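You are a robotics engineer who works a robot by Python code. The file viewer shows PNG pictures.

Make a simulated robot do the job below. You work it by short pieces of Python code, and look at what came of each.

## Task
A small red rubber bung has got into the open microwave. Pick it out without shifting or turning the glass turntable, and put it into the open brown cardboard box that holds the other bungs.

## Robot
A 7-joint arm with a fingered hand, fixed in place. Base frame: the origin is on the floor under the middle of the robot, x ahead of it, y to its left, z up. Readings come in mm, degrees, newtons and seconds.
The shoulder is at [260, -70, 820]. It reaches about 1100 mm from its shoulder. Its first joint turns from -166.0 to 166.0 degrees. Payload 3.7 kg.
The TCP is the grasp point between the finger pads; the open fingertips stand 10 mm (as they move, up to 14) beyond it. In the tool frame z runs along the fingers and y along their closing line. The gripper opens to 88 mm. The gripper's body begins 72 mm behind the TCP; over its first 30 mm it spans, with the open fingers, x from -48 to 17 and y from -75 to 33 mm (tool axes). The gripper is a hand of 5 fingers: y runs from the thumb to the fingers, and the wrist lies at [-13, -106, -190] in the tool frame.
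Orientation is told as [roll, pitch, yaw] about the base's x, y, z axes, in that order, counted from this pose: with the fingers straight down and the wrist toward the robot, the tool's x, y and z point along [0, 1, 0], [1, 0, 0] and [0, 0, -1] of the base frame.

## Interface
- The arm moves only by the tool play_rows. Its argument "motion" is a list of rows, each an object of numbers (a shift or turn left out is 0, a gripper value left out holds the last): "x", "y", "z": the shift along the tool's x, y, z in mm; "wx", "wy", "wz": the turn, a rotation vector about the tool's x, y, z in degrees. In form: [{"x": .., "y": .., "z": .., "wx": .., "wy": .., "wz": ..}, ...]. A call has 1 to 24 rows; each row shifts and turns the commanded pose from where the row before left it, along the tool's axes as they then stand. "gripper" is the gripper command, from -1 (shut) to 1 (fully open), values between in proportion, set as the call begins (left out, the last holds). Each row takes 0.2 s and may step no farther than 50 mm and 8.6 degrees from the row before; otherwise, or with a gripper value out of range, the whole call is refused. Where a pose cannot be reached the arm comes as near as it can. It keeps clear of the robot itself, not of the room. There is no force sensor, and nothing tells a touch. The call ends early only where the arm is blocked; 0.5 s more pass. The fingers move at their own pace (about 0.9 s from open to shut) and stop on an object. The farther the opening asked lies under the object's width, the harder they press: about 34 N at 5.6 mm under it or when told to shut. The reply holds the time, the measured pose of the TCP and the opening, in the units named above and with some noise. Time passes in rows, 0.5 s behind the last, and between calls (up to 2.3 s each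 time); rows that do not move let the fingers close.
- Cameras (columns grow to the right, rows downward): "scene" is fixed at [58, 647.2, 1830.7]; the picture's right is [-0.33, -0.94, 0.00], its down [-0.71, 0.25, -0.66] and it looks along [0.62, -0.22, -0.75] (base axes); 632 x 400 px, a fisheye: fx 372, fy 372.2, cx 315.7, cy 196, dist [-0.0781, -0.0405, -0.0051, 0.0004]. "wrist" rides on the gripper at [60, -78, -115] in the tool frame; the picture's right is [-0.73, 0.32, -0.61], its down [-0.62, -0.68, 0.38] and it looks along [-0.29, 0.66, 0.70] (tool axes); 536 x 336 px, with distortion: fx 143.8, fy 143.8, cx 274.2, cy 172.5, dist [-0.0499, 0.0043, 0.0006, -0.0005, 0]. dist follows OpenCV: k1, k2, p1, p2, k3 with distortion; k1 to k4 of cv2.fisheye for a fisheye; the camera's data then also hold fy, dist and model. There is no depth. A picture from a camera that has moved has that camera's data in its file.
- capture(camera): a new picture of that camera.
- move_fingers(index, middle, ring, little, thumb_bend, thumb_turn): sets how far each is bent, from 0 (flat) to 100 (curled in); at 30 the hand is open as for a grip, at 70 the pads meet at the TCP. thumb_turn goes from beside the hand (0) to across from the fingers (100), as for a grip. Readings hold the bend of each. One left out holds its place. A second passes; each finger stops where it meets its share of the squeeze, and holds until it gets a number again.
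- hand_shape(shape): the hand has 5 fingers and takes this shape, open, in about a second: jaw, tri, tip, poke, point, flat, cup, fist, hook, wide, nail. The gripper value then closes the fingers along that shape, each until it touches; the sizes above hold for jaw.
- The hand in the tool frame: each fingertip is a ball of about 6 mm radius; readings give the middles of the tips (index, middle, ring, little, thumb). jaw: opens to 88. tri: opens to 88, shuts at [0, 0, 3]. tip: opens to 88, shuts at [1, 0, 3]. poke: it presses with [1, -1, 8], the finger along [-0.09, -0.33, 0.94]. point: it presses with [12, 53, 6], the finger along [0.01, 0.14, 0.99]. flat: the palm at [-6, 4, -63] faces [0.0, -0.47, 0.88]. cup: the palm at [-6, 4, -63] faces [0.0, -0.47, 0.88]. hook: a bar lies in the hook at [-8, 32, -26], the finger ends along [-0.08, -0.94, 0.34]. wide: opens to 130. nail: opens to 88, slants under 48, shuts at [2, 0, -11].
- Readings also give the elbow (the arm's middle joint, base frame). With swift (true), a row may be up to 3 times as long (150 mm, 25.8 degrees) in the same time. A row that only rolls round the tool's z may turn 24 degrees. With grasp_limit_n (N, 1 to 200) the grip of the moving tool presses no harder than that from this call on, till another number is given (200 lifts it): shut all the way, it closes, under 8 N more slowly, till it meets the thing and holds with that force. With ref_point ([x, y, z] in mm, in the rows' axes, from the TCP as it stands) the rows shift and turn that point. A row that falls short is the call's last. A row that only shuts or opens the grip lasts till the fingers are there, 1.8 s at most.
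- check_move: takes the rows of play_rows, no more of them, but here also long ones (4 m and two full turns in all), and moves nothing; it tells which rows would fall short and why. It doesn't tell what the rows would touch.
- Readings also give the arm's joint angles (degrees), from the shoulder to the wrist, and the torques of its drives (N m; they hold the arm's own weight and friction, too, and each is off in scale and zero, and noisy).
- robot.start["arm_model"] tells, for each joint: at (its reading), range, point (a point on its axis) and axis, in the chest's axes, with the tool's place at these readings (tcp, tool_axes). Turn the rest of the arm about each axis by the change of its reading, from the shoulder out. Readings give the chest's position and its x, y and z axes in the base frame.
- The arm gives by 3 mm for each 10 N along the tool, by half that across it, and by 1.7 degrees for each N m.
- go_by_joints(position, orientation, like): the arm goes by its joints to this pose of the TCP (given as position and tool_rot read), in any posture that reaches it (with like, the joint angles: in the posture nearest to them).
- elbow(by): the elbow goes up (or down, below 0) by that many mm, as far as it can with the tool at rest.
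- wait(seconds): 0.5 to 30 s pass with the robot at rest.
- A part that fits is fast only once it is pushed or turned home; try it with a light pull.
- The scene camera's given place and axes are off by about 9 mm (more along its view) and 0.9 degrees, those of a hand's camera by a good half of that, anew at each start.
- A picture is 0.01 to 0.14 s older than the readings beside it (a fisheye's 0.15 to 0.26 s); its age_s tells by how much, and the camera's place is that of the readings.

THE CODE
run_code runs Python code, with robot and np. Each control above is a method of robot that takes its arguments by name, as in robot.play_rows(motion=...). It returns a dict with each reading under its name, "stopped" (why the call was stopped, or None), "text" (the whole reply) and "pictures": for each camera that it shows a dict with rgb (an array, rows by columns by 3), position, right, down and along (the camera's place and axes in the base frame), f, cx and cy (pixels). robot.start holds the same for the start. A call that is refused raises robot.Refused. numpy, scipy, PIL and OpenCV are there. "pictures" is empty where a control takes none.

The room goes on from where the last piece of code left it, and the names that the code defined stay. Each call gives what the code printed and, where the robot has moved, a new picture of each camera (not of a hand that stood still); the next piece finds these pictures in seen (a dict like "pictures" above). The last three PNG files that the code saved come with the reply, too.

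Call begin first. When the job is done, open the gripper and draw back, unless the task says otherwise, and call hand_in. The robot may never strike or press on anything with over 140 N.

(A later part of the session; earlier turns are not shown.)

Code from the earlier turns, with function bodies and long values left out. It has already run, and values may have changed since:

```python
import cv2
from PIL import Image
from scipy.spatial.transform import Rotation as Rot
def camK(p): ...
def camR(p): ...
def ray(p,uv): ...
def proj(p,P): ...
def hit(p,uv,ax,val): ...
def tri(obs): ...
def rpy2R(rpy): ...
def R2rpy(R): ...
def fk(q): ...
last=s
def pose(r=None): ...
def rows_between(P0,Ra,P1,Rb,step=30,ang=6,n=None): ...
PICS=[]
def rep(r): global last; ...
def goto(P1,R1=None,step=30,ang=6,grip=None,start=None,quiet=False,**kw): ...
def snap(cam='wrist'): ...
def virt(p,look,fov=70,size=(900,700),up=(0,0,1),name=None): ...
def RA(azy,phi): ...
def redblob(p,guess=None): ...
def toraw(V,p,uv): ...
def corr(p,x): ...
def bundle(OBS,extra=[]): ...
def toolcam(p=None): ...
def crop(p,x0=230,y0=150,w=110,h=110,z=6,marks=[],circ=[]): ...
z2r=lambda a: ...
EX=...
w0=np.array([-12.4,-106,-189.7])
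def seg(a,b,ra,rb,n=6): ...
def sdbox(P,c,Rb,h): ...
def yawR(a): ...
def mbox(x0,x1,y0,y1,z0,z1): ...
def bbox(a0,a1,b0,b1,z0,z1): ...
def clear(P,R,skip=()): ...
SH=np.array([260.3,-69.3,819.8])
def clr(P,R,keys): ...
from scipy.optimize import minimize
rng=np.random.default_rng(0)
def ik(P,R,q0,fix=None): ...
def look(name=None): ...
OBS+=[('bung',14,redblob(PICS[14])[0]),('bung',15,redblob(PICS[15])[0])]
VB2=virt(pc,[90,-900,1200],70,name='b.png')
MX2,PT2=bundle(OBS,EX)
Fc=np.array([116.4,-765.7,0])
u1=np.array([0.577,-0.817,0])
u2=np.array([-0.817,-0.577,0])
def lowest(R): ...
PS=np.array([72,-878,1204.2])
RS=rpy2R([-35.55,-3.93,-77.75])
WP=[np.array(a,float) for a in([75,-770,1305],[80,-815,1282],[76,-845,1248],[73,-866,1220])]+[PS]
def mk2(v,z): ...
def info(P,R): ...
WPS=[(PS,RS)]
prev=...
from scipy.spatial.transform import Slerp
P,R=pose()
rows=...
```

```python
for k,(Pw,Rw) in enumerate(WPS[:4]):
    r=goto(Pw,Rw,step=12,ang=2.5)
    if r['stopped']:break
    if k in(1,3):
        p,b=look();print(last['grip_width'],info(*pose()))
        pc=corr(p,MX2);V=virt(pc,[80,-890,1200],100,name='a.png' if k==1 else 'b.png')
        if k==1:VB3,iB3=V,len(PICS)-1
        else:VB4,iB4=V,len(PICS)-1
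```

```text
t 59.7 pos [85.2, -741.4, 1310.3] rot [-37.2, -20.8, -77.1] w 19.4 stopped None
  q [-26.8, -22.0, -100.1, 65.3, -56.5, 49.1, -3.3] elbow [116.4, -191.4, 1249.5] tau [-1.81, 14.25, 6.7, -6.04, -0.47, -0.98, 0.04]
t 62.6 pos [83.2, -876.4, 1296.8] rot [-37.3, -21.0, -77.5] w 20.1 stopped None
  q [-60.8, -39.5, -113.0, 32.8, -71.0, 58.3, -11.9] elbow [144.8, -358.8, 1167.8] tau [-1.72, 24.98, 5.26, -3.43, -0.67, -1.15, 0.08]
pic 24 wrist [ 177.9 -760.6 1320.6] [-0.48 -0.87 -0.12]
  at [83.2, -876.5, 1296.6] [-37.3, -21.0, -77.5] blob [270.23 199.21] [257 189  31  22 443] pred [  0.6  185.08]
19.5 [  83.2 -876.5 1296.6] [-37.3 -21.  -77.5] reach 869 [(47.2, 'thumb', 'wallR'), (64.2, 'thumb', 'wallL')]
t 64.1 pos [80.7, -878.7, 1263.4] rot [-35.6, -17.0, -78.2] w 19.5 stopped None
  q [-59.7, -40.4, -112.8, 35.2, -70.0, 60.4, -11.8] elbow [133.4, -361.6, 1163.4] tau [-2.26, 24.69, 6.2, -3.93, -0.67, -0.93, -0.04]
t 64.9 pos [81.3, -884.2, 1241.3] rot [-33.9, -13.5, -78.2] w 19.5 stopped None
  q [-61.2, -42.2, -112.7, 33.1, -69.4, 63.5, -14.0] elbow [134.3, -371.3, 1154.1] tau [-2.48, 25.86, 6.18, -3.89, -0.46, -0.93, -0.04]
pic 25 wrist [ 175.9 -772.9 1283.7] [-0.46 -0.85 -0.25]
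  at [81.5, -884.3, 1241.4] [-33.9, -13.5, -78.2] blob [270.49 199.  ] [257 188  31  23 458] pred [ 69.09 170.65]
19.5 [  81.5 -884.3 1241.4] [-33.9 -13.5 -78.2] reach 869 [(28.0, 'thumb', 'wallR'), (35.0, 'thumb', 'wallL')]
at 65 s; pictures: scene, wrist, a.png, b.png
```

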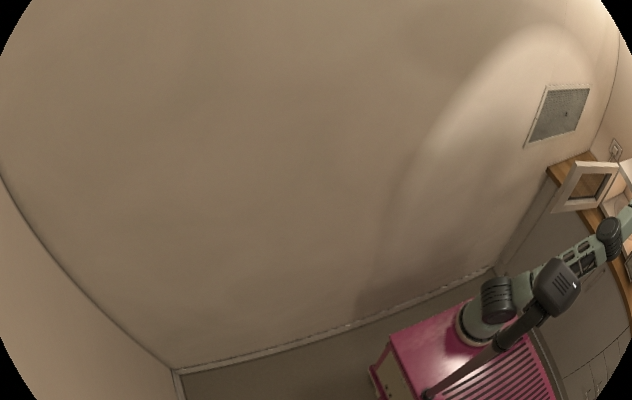

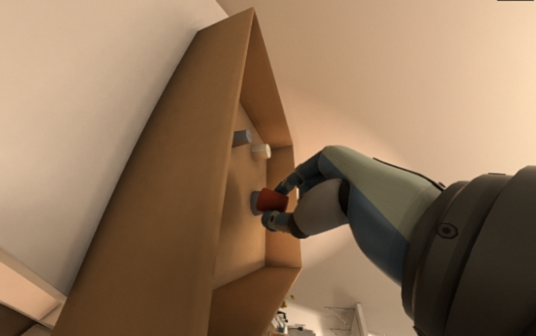

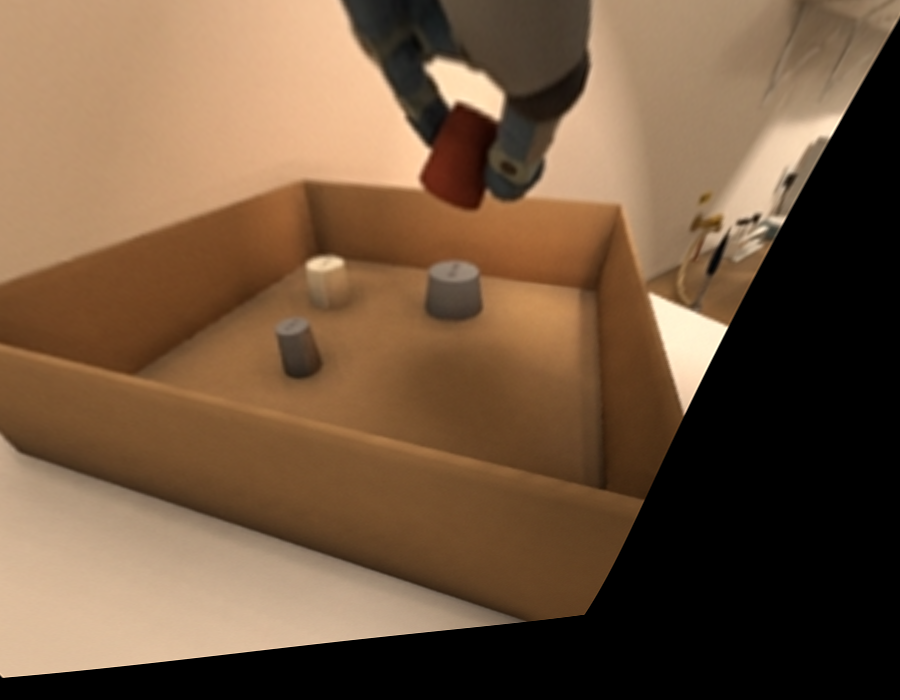

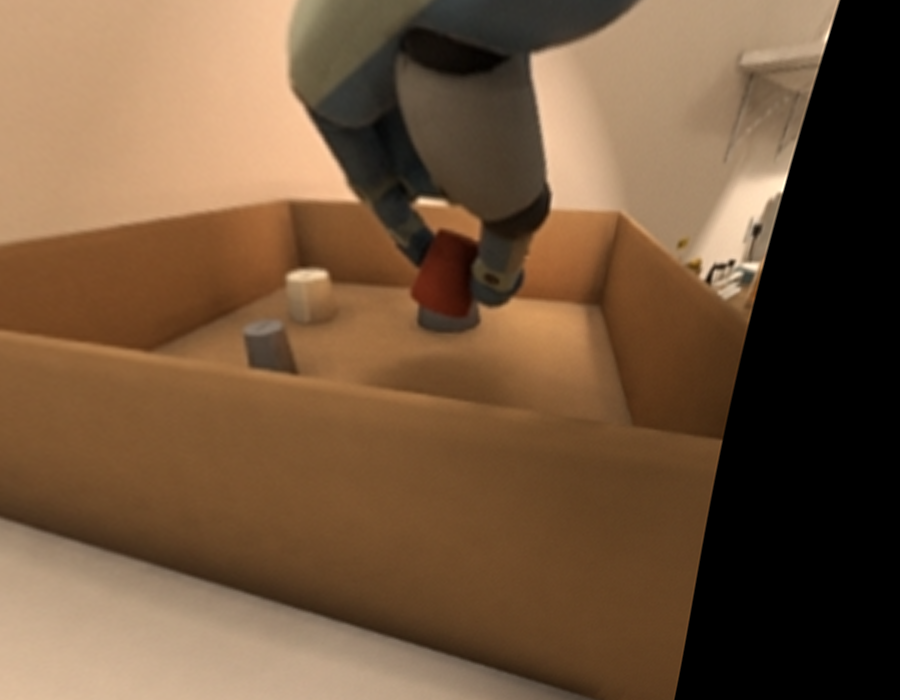

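```python
for i,V,d in[(iB3,VB3,dict(boxBt=(304,181),boxRt=(622,205),flR=(596,289),whiteT=(326,261),greyT=(454,270),smallT=(292,326))),
             (iB4,VB4,dict(boxBt=(288,200),boxRt=(621,211),flR=(601,303),whiteT=(307,273),smallT=(263,327)))]:
    for k,uv in d.items():OBS.append((k,i,toraw(V,corr(PICS[i],MX2),uv)))
MX3,PT3=bundle(OBS,EX)
for V,d in[(VB3,dict(smallT=(302,366),greyT=(454,308),whiteT=(330,301),boxRt=(596,289))),(VB4,dict(whiteT=(313,316),greyT=(448,321),boxRt=(601,303))),(VB2,dict(smallT=(358,340),greyT=(542,332),whiteT=(431,298)))]:
  for k,uv in d.items():
    T=PT3[k];r_=ray(V,uv);t=(np.linalg.norm(T[:2]-V['position'][:2])-(4 if k=='boxRt' else 0))/np.linalg.norm(r_[:2]);print(k,V['position']+t*r_)
```

```text
mount [-5.13 -2.41  2.26 -0.11  0.46 -0.12] [0.71 0.88 1.52 0.15 0.13 0.17] cost 33.46860719173074 324
backBL [  294.7  -1103.37   947.42] [ 2.42 14.37  3.87]
backBR [   -9.75 -1063.33   948.1 ] [ 6.24 14.21  4.63]
backTL [  292.66 -1104.93  1149.11] [ 3.9  20.22  3.65]
boxBt [   65.08 -1104.29  1245.24] [2.55 7.66 1.85]
boxFb [ 116.5  -765.73 1178.1 ] [1.13 2.62 2.18]
boxFt [ 116.44 -765.09 1245.22] [1.21 2.8  1.72]
boxLb [ 259.86 -969.05 1181.06] [1.76 5.45 2.66]
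boxLt [ 258.23 -965.36 1247.1 ] [1.8  4.97 1.89]
boxRb [ -75.54 -895.27 1182.16] [4.88 7.2  3.9 ]
boxRt [ -78.8  -900.84 1244.68] [2.78 2.3  1.44]
bung [ 164.12 -885.76  971.28] [0.8  1.57 0.79]
cavBL [ 326.75 -799.79  948.35] [1.68 3.21 2.04]
cavBR [  22.54 -766.95  946.82] [1.65 2.16 1.56]
cavTL [ 328.39 -803.82 1149.05] [1.28 1.97 1.02]
cavTR [  18.62 -771.43 1147.88] [1.42 1.97 1.23]
flR [ -74.02 -900.66 1182.06] [13.75  7.28  6.34]
greyT [  29.88 -949.05 1209.33] [2.18 3.65 2.01]
smallT [ 140.05 -949.11 1208.21] [1.28 4.74 2.29]
whiteT [   92.68 -1014.17  1210.17] [1.89 5.45 2.09]
smallT [ 140.71 -949.25 1182.5 ]
greyT [  29.62 -948.84 1181.39]
whiteT [   94.86 -1014.92  1181.01]
boxRt [ -73.86 -901.59 1182.78]
whiteT [   94.38 -1014.77  1181.24]
greyT [  30.55 -949.62 1180.96]
boxRt [ -74.25 -901.03 1181.72]
smallT [ 139.68 -949.13 1182.87]
greyT [  29.23 -948.88 1182.76]
whiteT [   91.81 -1014.11  1179.21]
at 65 s; pictures: none, as the robot has not moved
```

```python
pc=corr(PICS[17],MX3);Bc=PT3['bung']
for nm,uv in dict(bot=(248,388),top=(447,447)).items():
    r_=ray(pc,z2r(uv));t=np.linalg.norm(Bc[:2]-pc['position'][:2])/np.linalg.norm(r_[:2]);print(nm,pc['position']+t*r_)
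r=goto(*WPS[4],step=6,ang=1.5)
r=goto(PS+[1,-1,5],RS,step=4,ang=1.5)
p,b=look('a.png');P,R=pose();print(last['grip_width'],info(P,R),'lowest',P[2]+lowest(R))
Image.fromarray(p['rgb']).resize((1072,672),Image.BICUBIC).save('b.png')
```

```text
bot [ 164.79 -885.99  958.41]
top [ 164.57 -885.92  985.57]
t 66.5 pos [80.9, -887.1, 1221.5] rot [-32.7, -11.1, -78.7] w 19.5 stopped None
  q [-61.5, -43.3, -112.9, 33.0, -69.1, 65.3, -14.1] elbow [136.2, -380.4, 1148.0] tau [-1.8, 26.53, 5.98, -3.73, -0.58, -0.85, -0.05]
t 68.1 pos [70.9, -880.2, 1211.4] rot [-35.6, -3.9, -77.8] w 19.6 stopped None
  q [-64.8, -44.7, -114.4, 27.9, -70.2, 71.5, -21.6] elbow [147.3, -392.6, 1141.1] tau [-1.76, 26.92, 5.02, -3.69, -0.58, -0.79, -0.05]
pic 26 wrist [ 168.4 -774.8 1264.4] [-0.48 -0.8  -0.35]
  at [70.7, -880.0, 1211.4] [-35.6, -3.9, -77.8] blob [280. 203.] [280 202   1   3   3] pred [107.06 135.87]
21.0 [  70.7 -880.  1211.4] [-35.6  -3.9 -77.8] reach 876 [(19.8, 'thumb', 'wallR'), (20.5, 'cam', 'wallL')] lowest 1189.69162833809
at 69 s; pictures: scene, wrist, a.png, b.png
```

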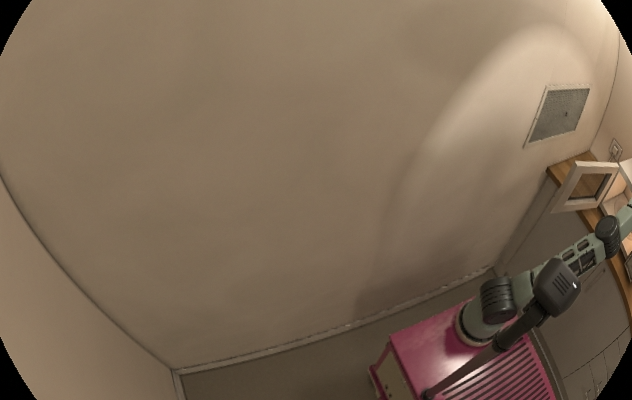

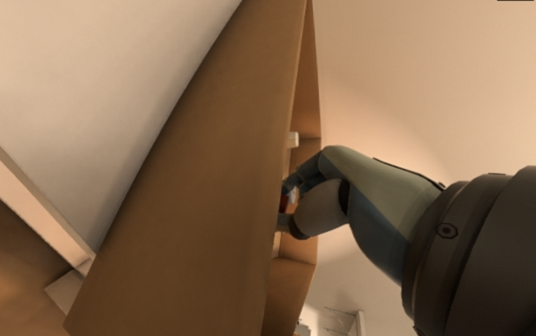

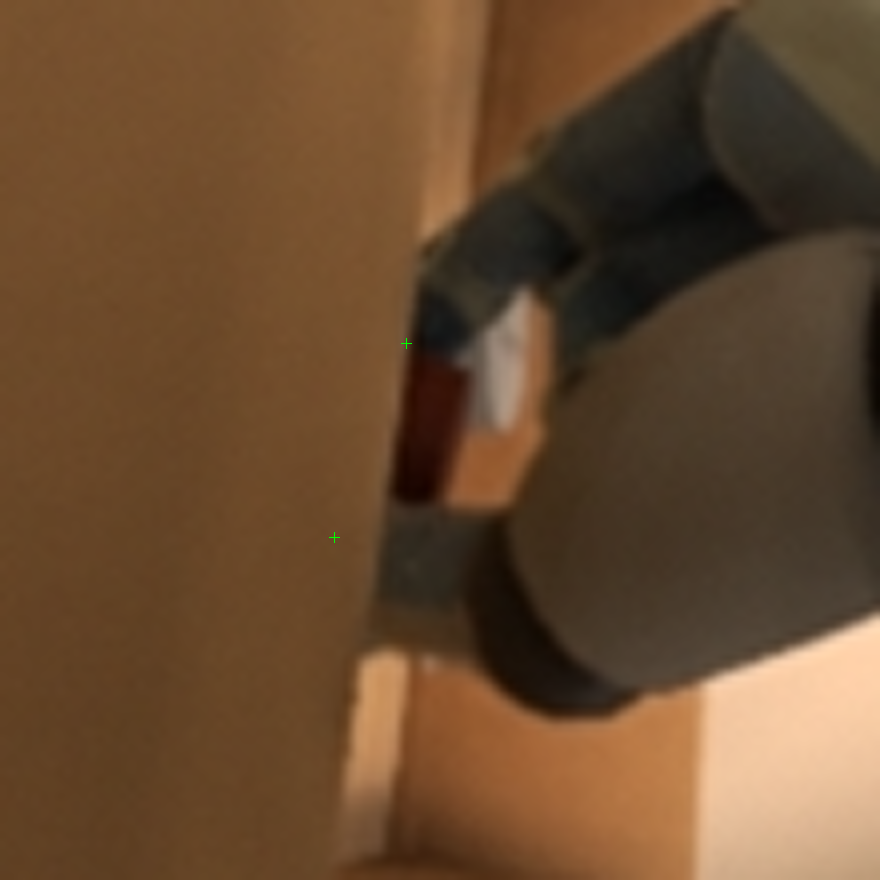

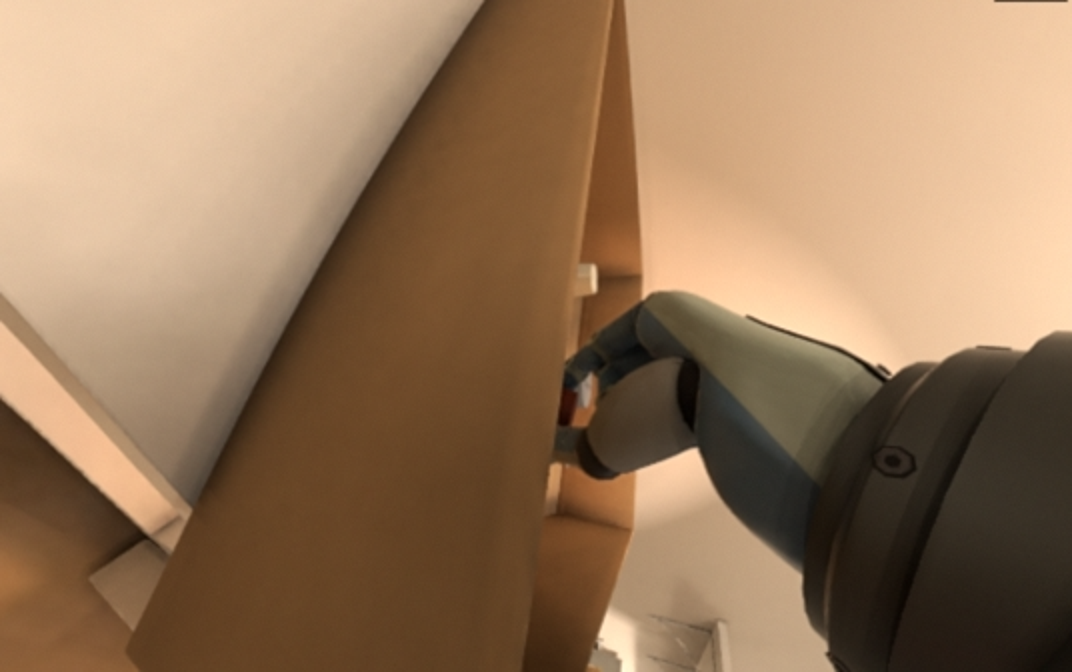

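```python
P,R=pose()
r=goto([72,-879,1202.8],R,step=1.5)
p,b=look('a.png');P,R=pose();print(last['grip_width'],info(P,R),'lowest',P[2]+lowest(R)+1.0)
```

```text
t 70.0 pos [72.5, -878.7, 1203.6] rot [-35.6, -4.1, -77.9] w 21.0 stopped None
  q [-62.3, -43.8, -114.0, 32.7, -69.9, 70.0, -19.0] elbow [138.2, -384.0, 1150.3] tau [-2.28, 25.98, 5.98, -3.62, -0.59, -0.82, 0.02]
pic 27 wrist [ 168.  -773.9 1257. ] [-0.48 -0.8  -0.35]
Traceback (most recent call last):
  File "code35", line 4, in <module>
    p,b=look('a.png');P,R=pose();print(last['grip_width'],info(P,R),'lowest',P[2]+lowest(R)+1.0)
        ~~~~^^^^^^^^^
  File "code19", line 5, in look
    p=snap();b=redblob(p,PT['bung']);print('  at',r['position'],r['tool_rot'],'blob',b[0],b[1],'pred',proj(corr(p,MX),PT['bung']))
                                                                                     ~^^^
TypeError: 'NoneType' object is not subscriptable
at 71 s; pictures: scene, wrist
```

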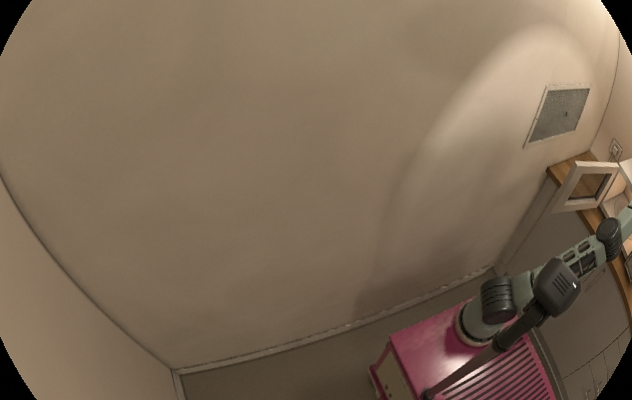

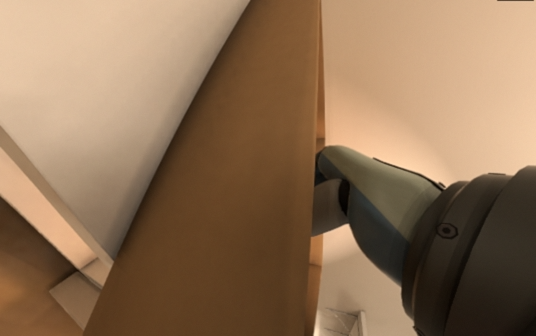

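```python
def look(name=None):
    r=robot.wait(seconds=0.5);globals()['last']=r
    p=snap();print('  at',r['position'],r['tool_rot'],r['grip_width']);return p
P,R=pose();print(P,P[2]+lowest(R)+1.0)
r=goto(P+[0,0,-1.2],R,step=0.6)
r=robot.play_rows(motion=[{}],gripper=-0.35);rep(r)
r=robot.play_rows(motion=[{}],gripper=0.02);rep(r);print(r['fingertips'])
r=robot.wait(seconds=1.0);last=r
r=goto([76,-881,1222],WPS[4][1],step=4,ang=1.5)
r=goto(*WPS[3],step=6,ang=1.5)
r=goto(*WPS[2],step=8,ang=1.5)
p=look();V=virt(corr(p,MX3),[80,-890,1200],100,name='a.png')
```

```text
[  72.5 -878.7 1203.4] 1182.6821315318396
t 71.3 pos [73.6, -876.8, 1200.6] rot [-35.6, -3.9, -77.9] w 21.4 stopped None
  q [-62.0, -43.7, -114.0, 33.4, -69.9, 69.8, -18.6] elbow [139.0, -383.5, 1146.9] tau [-1.59, 24.64, 5.82, -3.04, -0.45, -0.66, 0.05]
t 72.4 pos [73.0, -878.6, 1199.9] rot [-35.4, -3.9, -77.8] w 29.7 stopped None
  q [-61.9, -43.7, -114.0, 33.5, -69.8, 69.8, -18.5] elbow [135.6, -385.0, 1144.6] tau [-2.37, 26.58, 6.46, -3.68, -0.58, -0.78, -0.05]
t 73.3 pos [73.0, -878.5, 1200.1] rot [-35.4, -3.9, -77.8] w 44.8 stopped None
  q [-61.9, -43.7, -114.0, 33.5, -69.8, 69.8, -18.5] elbow [135.6, -385.0, 1144.6] tau [-1.74, 26.61, 6.29, -3.72, -0.59, -0.82, 0.04]
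[[0.0, 27.7, 4.3], [-7.3, -2.7, -40.2], [-20.4, -5.8, -47.6], [-30.9, -6.3, -51.5], [0.1, -29.3, 2.7]]
t 75.9 pos [77.9, -882.3, 1223.3] rot [-32.8, -11.4, -78.3] w 45.2 stopped None
  q [-59.6, -42.6, -111.9, 35.2, -68.8, 64.6, -13.7] elbow [128.1, -374.2, 1149.9] tau [-2.16, 25.57, 6.64, -3.42, -0.52, -0.92, 0.0]
t 77.2 pos [79.4, -883.6, 1240.9] rot [-33.8, -14.0, -78.5] w 45.2 stopped None
  q [-60.5, -42.1, -112.2, 34.0, -69.8, 63.1, -13.1] elbow [136.1, -370.8, 1156.3] tau [-1.65, 25.32, 6.44, -3.27, -0.52, -1.02, 0.02]
t 78.3 pos [81.8, -879.4, 1266.7] rot [-35.5, -16.5, -78.0] w 45.2 stopped None
  q [-61.0, -41.2, -112.2, 32.8, -70.7, 61.9, -13.4] elbow [140.7, -368.7, 1163.6] tau [-2.05, 24.93, 5.59, -2.94, -0.68, -1.09, 0.01]
pic 28 wrist [ 176.1 -767.4 1300.9] [-0.47 -0.86 -0.2 ]
  at [83.2, -879.0, 1266.5] [-35.6, -16.4, -77.9] 45.2
at 79 s; pictures: scene, wrist, a.png
```

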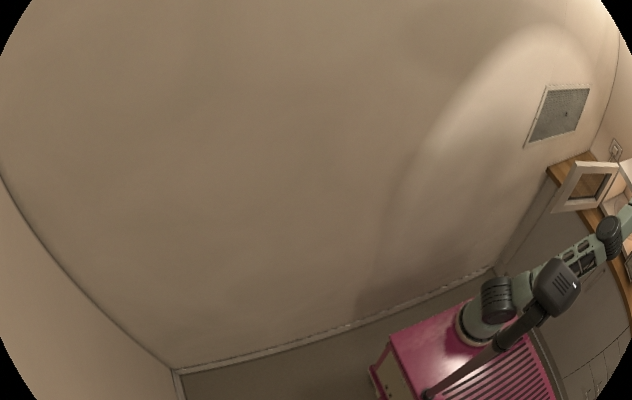

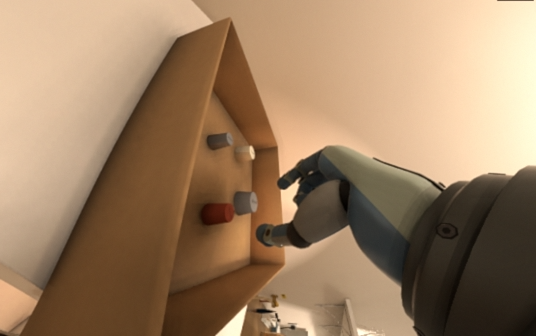

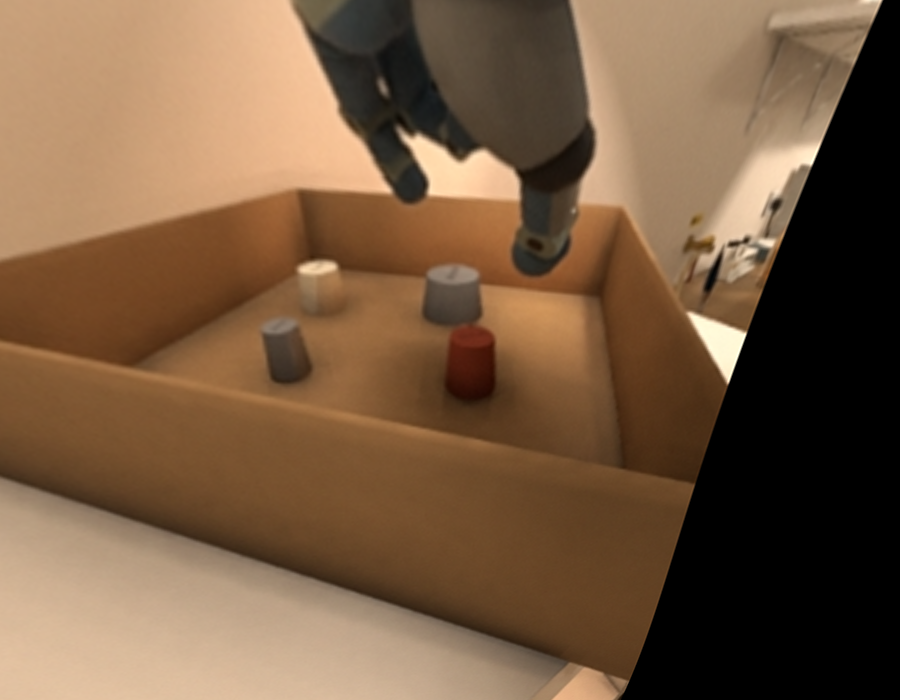

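```python
r=goto(WPS[1][0]+[0,5,5],WPS[1][1],step=10,ang=2)
r=goto([85,-740,1320],WPS[0][1],step=15,ang=3)
r=goto(PICS[3]['tcp'],rpy2R(PICS[3]['rot']),step=20,ang=4,grip=1)
r=goto(PICS[3]['tcp'],rpy2R(PICS[3]['rot']),step=20,ang=4)
p=look()
A=virt(corr(PICS[3],MX3),[130,-890,1090],56,size=(640,760))['rgb'];Bn=virt(corr(p,MX3),[130,-890,1090],56,size=(640,760))['rgb']
Image.fromarray(np.hstack([A,Bn])).save('a.png')
# turntable from above, before and after, same place
def topdown(p,z=953):
    xs=np.arange(300,20,-0.5);ys=np.arange(-1070,-790,0.5);X,Y=np.meshgrid(xs,ys)
    m=proj(corr(p,MX3),np.stack([X,Y,np.full_like(X,z)],-1).reshape(-1,3)).reshape(X.shape+(2,)).astype(np.float32)
    return cv2.remap(p['rgb'],m[...,0],m[...,1],cv2.INTER_CUBIC)
r=goto(PICS[4]['tcp'],rpy2R(PICS[4]['rot']),step=25,ang=5)
r=goto(PICS[5]['tcp'],rpy2R(PICS[5]['rot']),step=20,ang=5)
r=goto(PICS[5]['tcp'],rpy2R(PICS[5]['rot']),step=20,ang=5)
p2=look()
A=virt(corr(PICS[5],MX3),[160,-920,955],42,size=(900,380))['rgb'];Bn=virt(corr(p2,MX3),[160,-920,955],42,size=(900,380))['rgb']
Image.fromarray(np.vstack([A,Bn])).save('b.png')
r=goto([150,-500,1200],rpy2R(PICS[4]['rot']),step=25,ang=5)
```

```text
t 80.1 pos [82.3, -871.7, 1299.1] rot [-37.5, -21.1, -77.3] w 45.2 stopped None
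  q [-60.0, -39.3, -111.6, 33.4, -71.6, 58.6, -12.0] elbow [140.6, -360.3, 1171.0] tau [-1.96, 25.01, 6.67, -3.24, -0.44, -1.07, 0.02]
t 82.3 pos [87.1, -741.9, 1320.8] rot [-37.5, -21.1, -77.3] w 45.2 stopped None
  q [-28.2, -22.2, -100.4, 63.3, -56.9, 50.4, -4.0] elbow [118.7, -192.9, 1247.2] tau [-2.52, 13.8, 6.6, -6.16, -0.53, -0.82, -0.03]
t 84.3 pos [59.2, -597.9, 1366.0] rot [-19.2, 0.1, -80.1] w 83.0 stopped None
  q [-30.4, -24.1, -95.3, 39.4, -42.8, 92.8, -20.0] elbow [115.4, -204.1, 1242.9] tau [-1.98, 15.77, 4.85, -2.92, -0.33, -0.73, -0.06]
t 84.7 pos [60.9, -599.4, 1366.9] rot [-19.5, -0.1, -80.3] w 83.0 stopped None
  q [-30.3, -24.0, -95.3, 39.8, -42.9, 92.2, -19.8] elbow [115.4, -204.1, 1242.9] tau [-1.61, 14.55, 4.47, -2.98, -0.19, -0.8, 0.06]
pic 29 wrist [ 142.1 -506.1 1453.9] [-0.39 -0.73 -0.56]
  at [61.0, -599.5, 1367.0] [-19.5, -0.1, -80.3] 83.0
t 88.2 pos [165.3, -537.6, 1169.0] rot [-45.3, 0.1, -52.3] w 83.0 stopped None
  q [27.3, -31.7, -42.0, 108.7, -53.0, 48.2, -19.2] elbow [56.9, 5.8, 1232.7] tau [-2.52, 6.22, 6.75, -6.66, -0.53, -0.73, 0.01]
t 90.7 pos [113.4, -665.9, 1059.3] rot [-45.3, -0.1, -51.5] w 83.0 stopped None
  q [4.5, -23.4, -80.0, 107.3, -54.6, 26.6, -21.5] elbow [79.3, -93.9, 1251.1] tau [-1.92, 7.91, 7.14, -7.13, -0.22, -0.71, 0.0]
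t 91.1 pos [107.6, -665.4, 1060.6] rot [-45.3, -0.1, -51.5] w 83.0 stopped None
  q [5.1, -23.8, -79.5, 107.3, -54.5, 26.9, -22.1] elbow [76.4, -95.1, 1252.0] tau [-2.37, 8.5, 7.75, -6.55, -0.36, -0.76, -0.06]
pic 30 wrist [ 158.1 -526.  1099.2] [-0.14 -0.95 -0.28]
  at [107.9, -665.5, 1060.5] [-45.3, -0.1, -51.5] 83.0
t 93.8 pos [150.3, -500.2, 1201.6] rot [-45.2, 0.6, -52.3] w 83.0 stopped None
  q [31.0, -34.6, -36.9, 106.3, -49.9, 53.9, -23.7] elbow [41.6, 31.5, 1225.2] tau [-2.63, 7.26, 6.57, -6.69, -0.49, -0.72, 0.0]
at 94 s; pictures: scene, wrist, a.png, b.png
```

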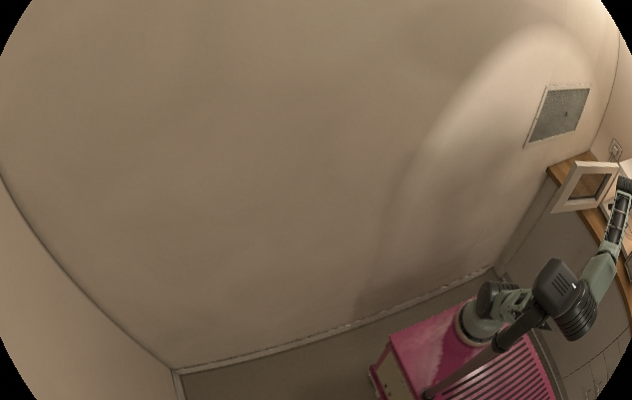

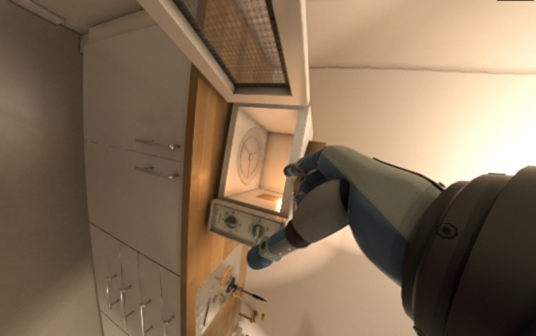

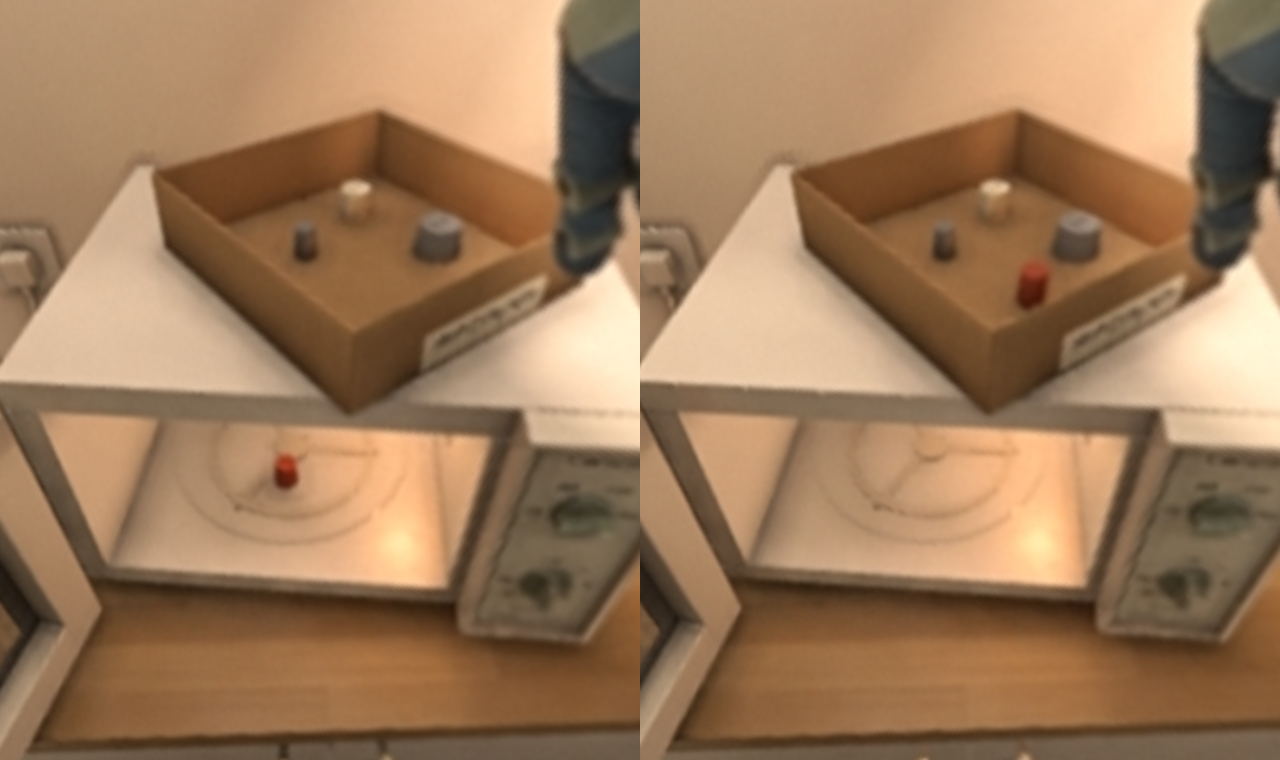

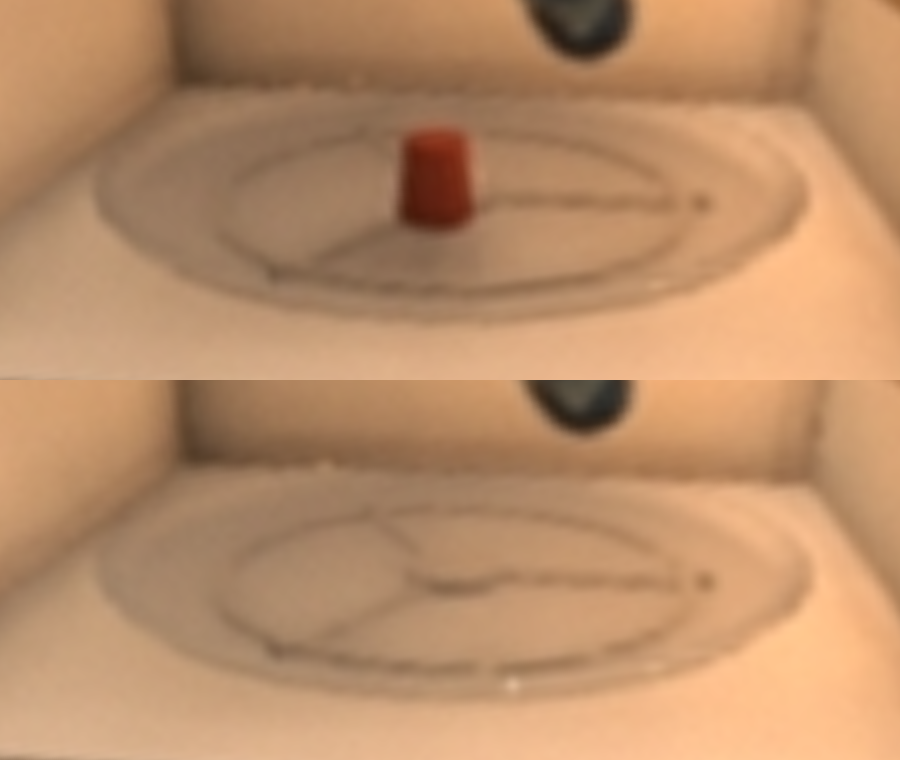

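Request:
hand_in()

```text
Handed in.
```

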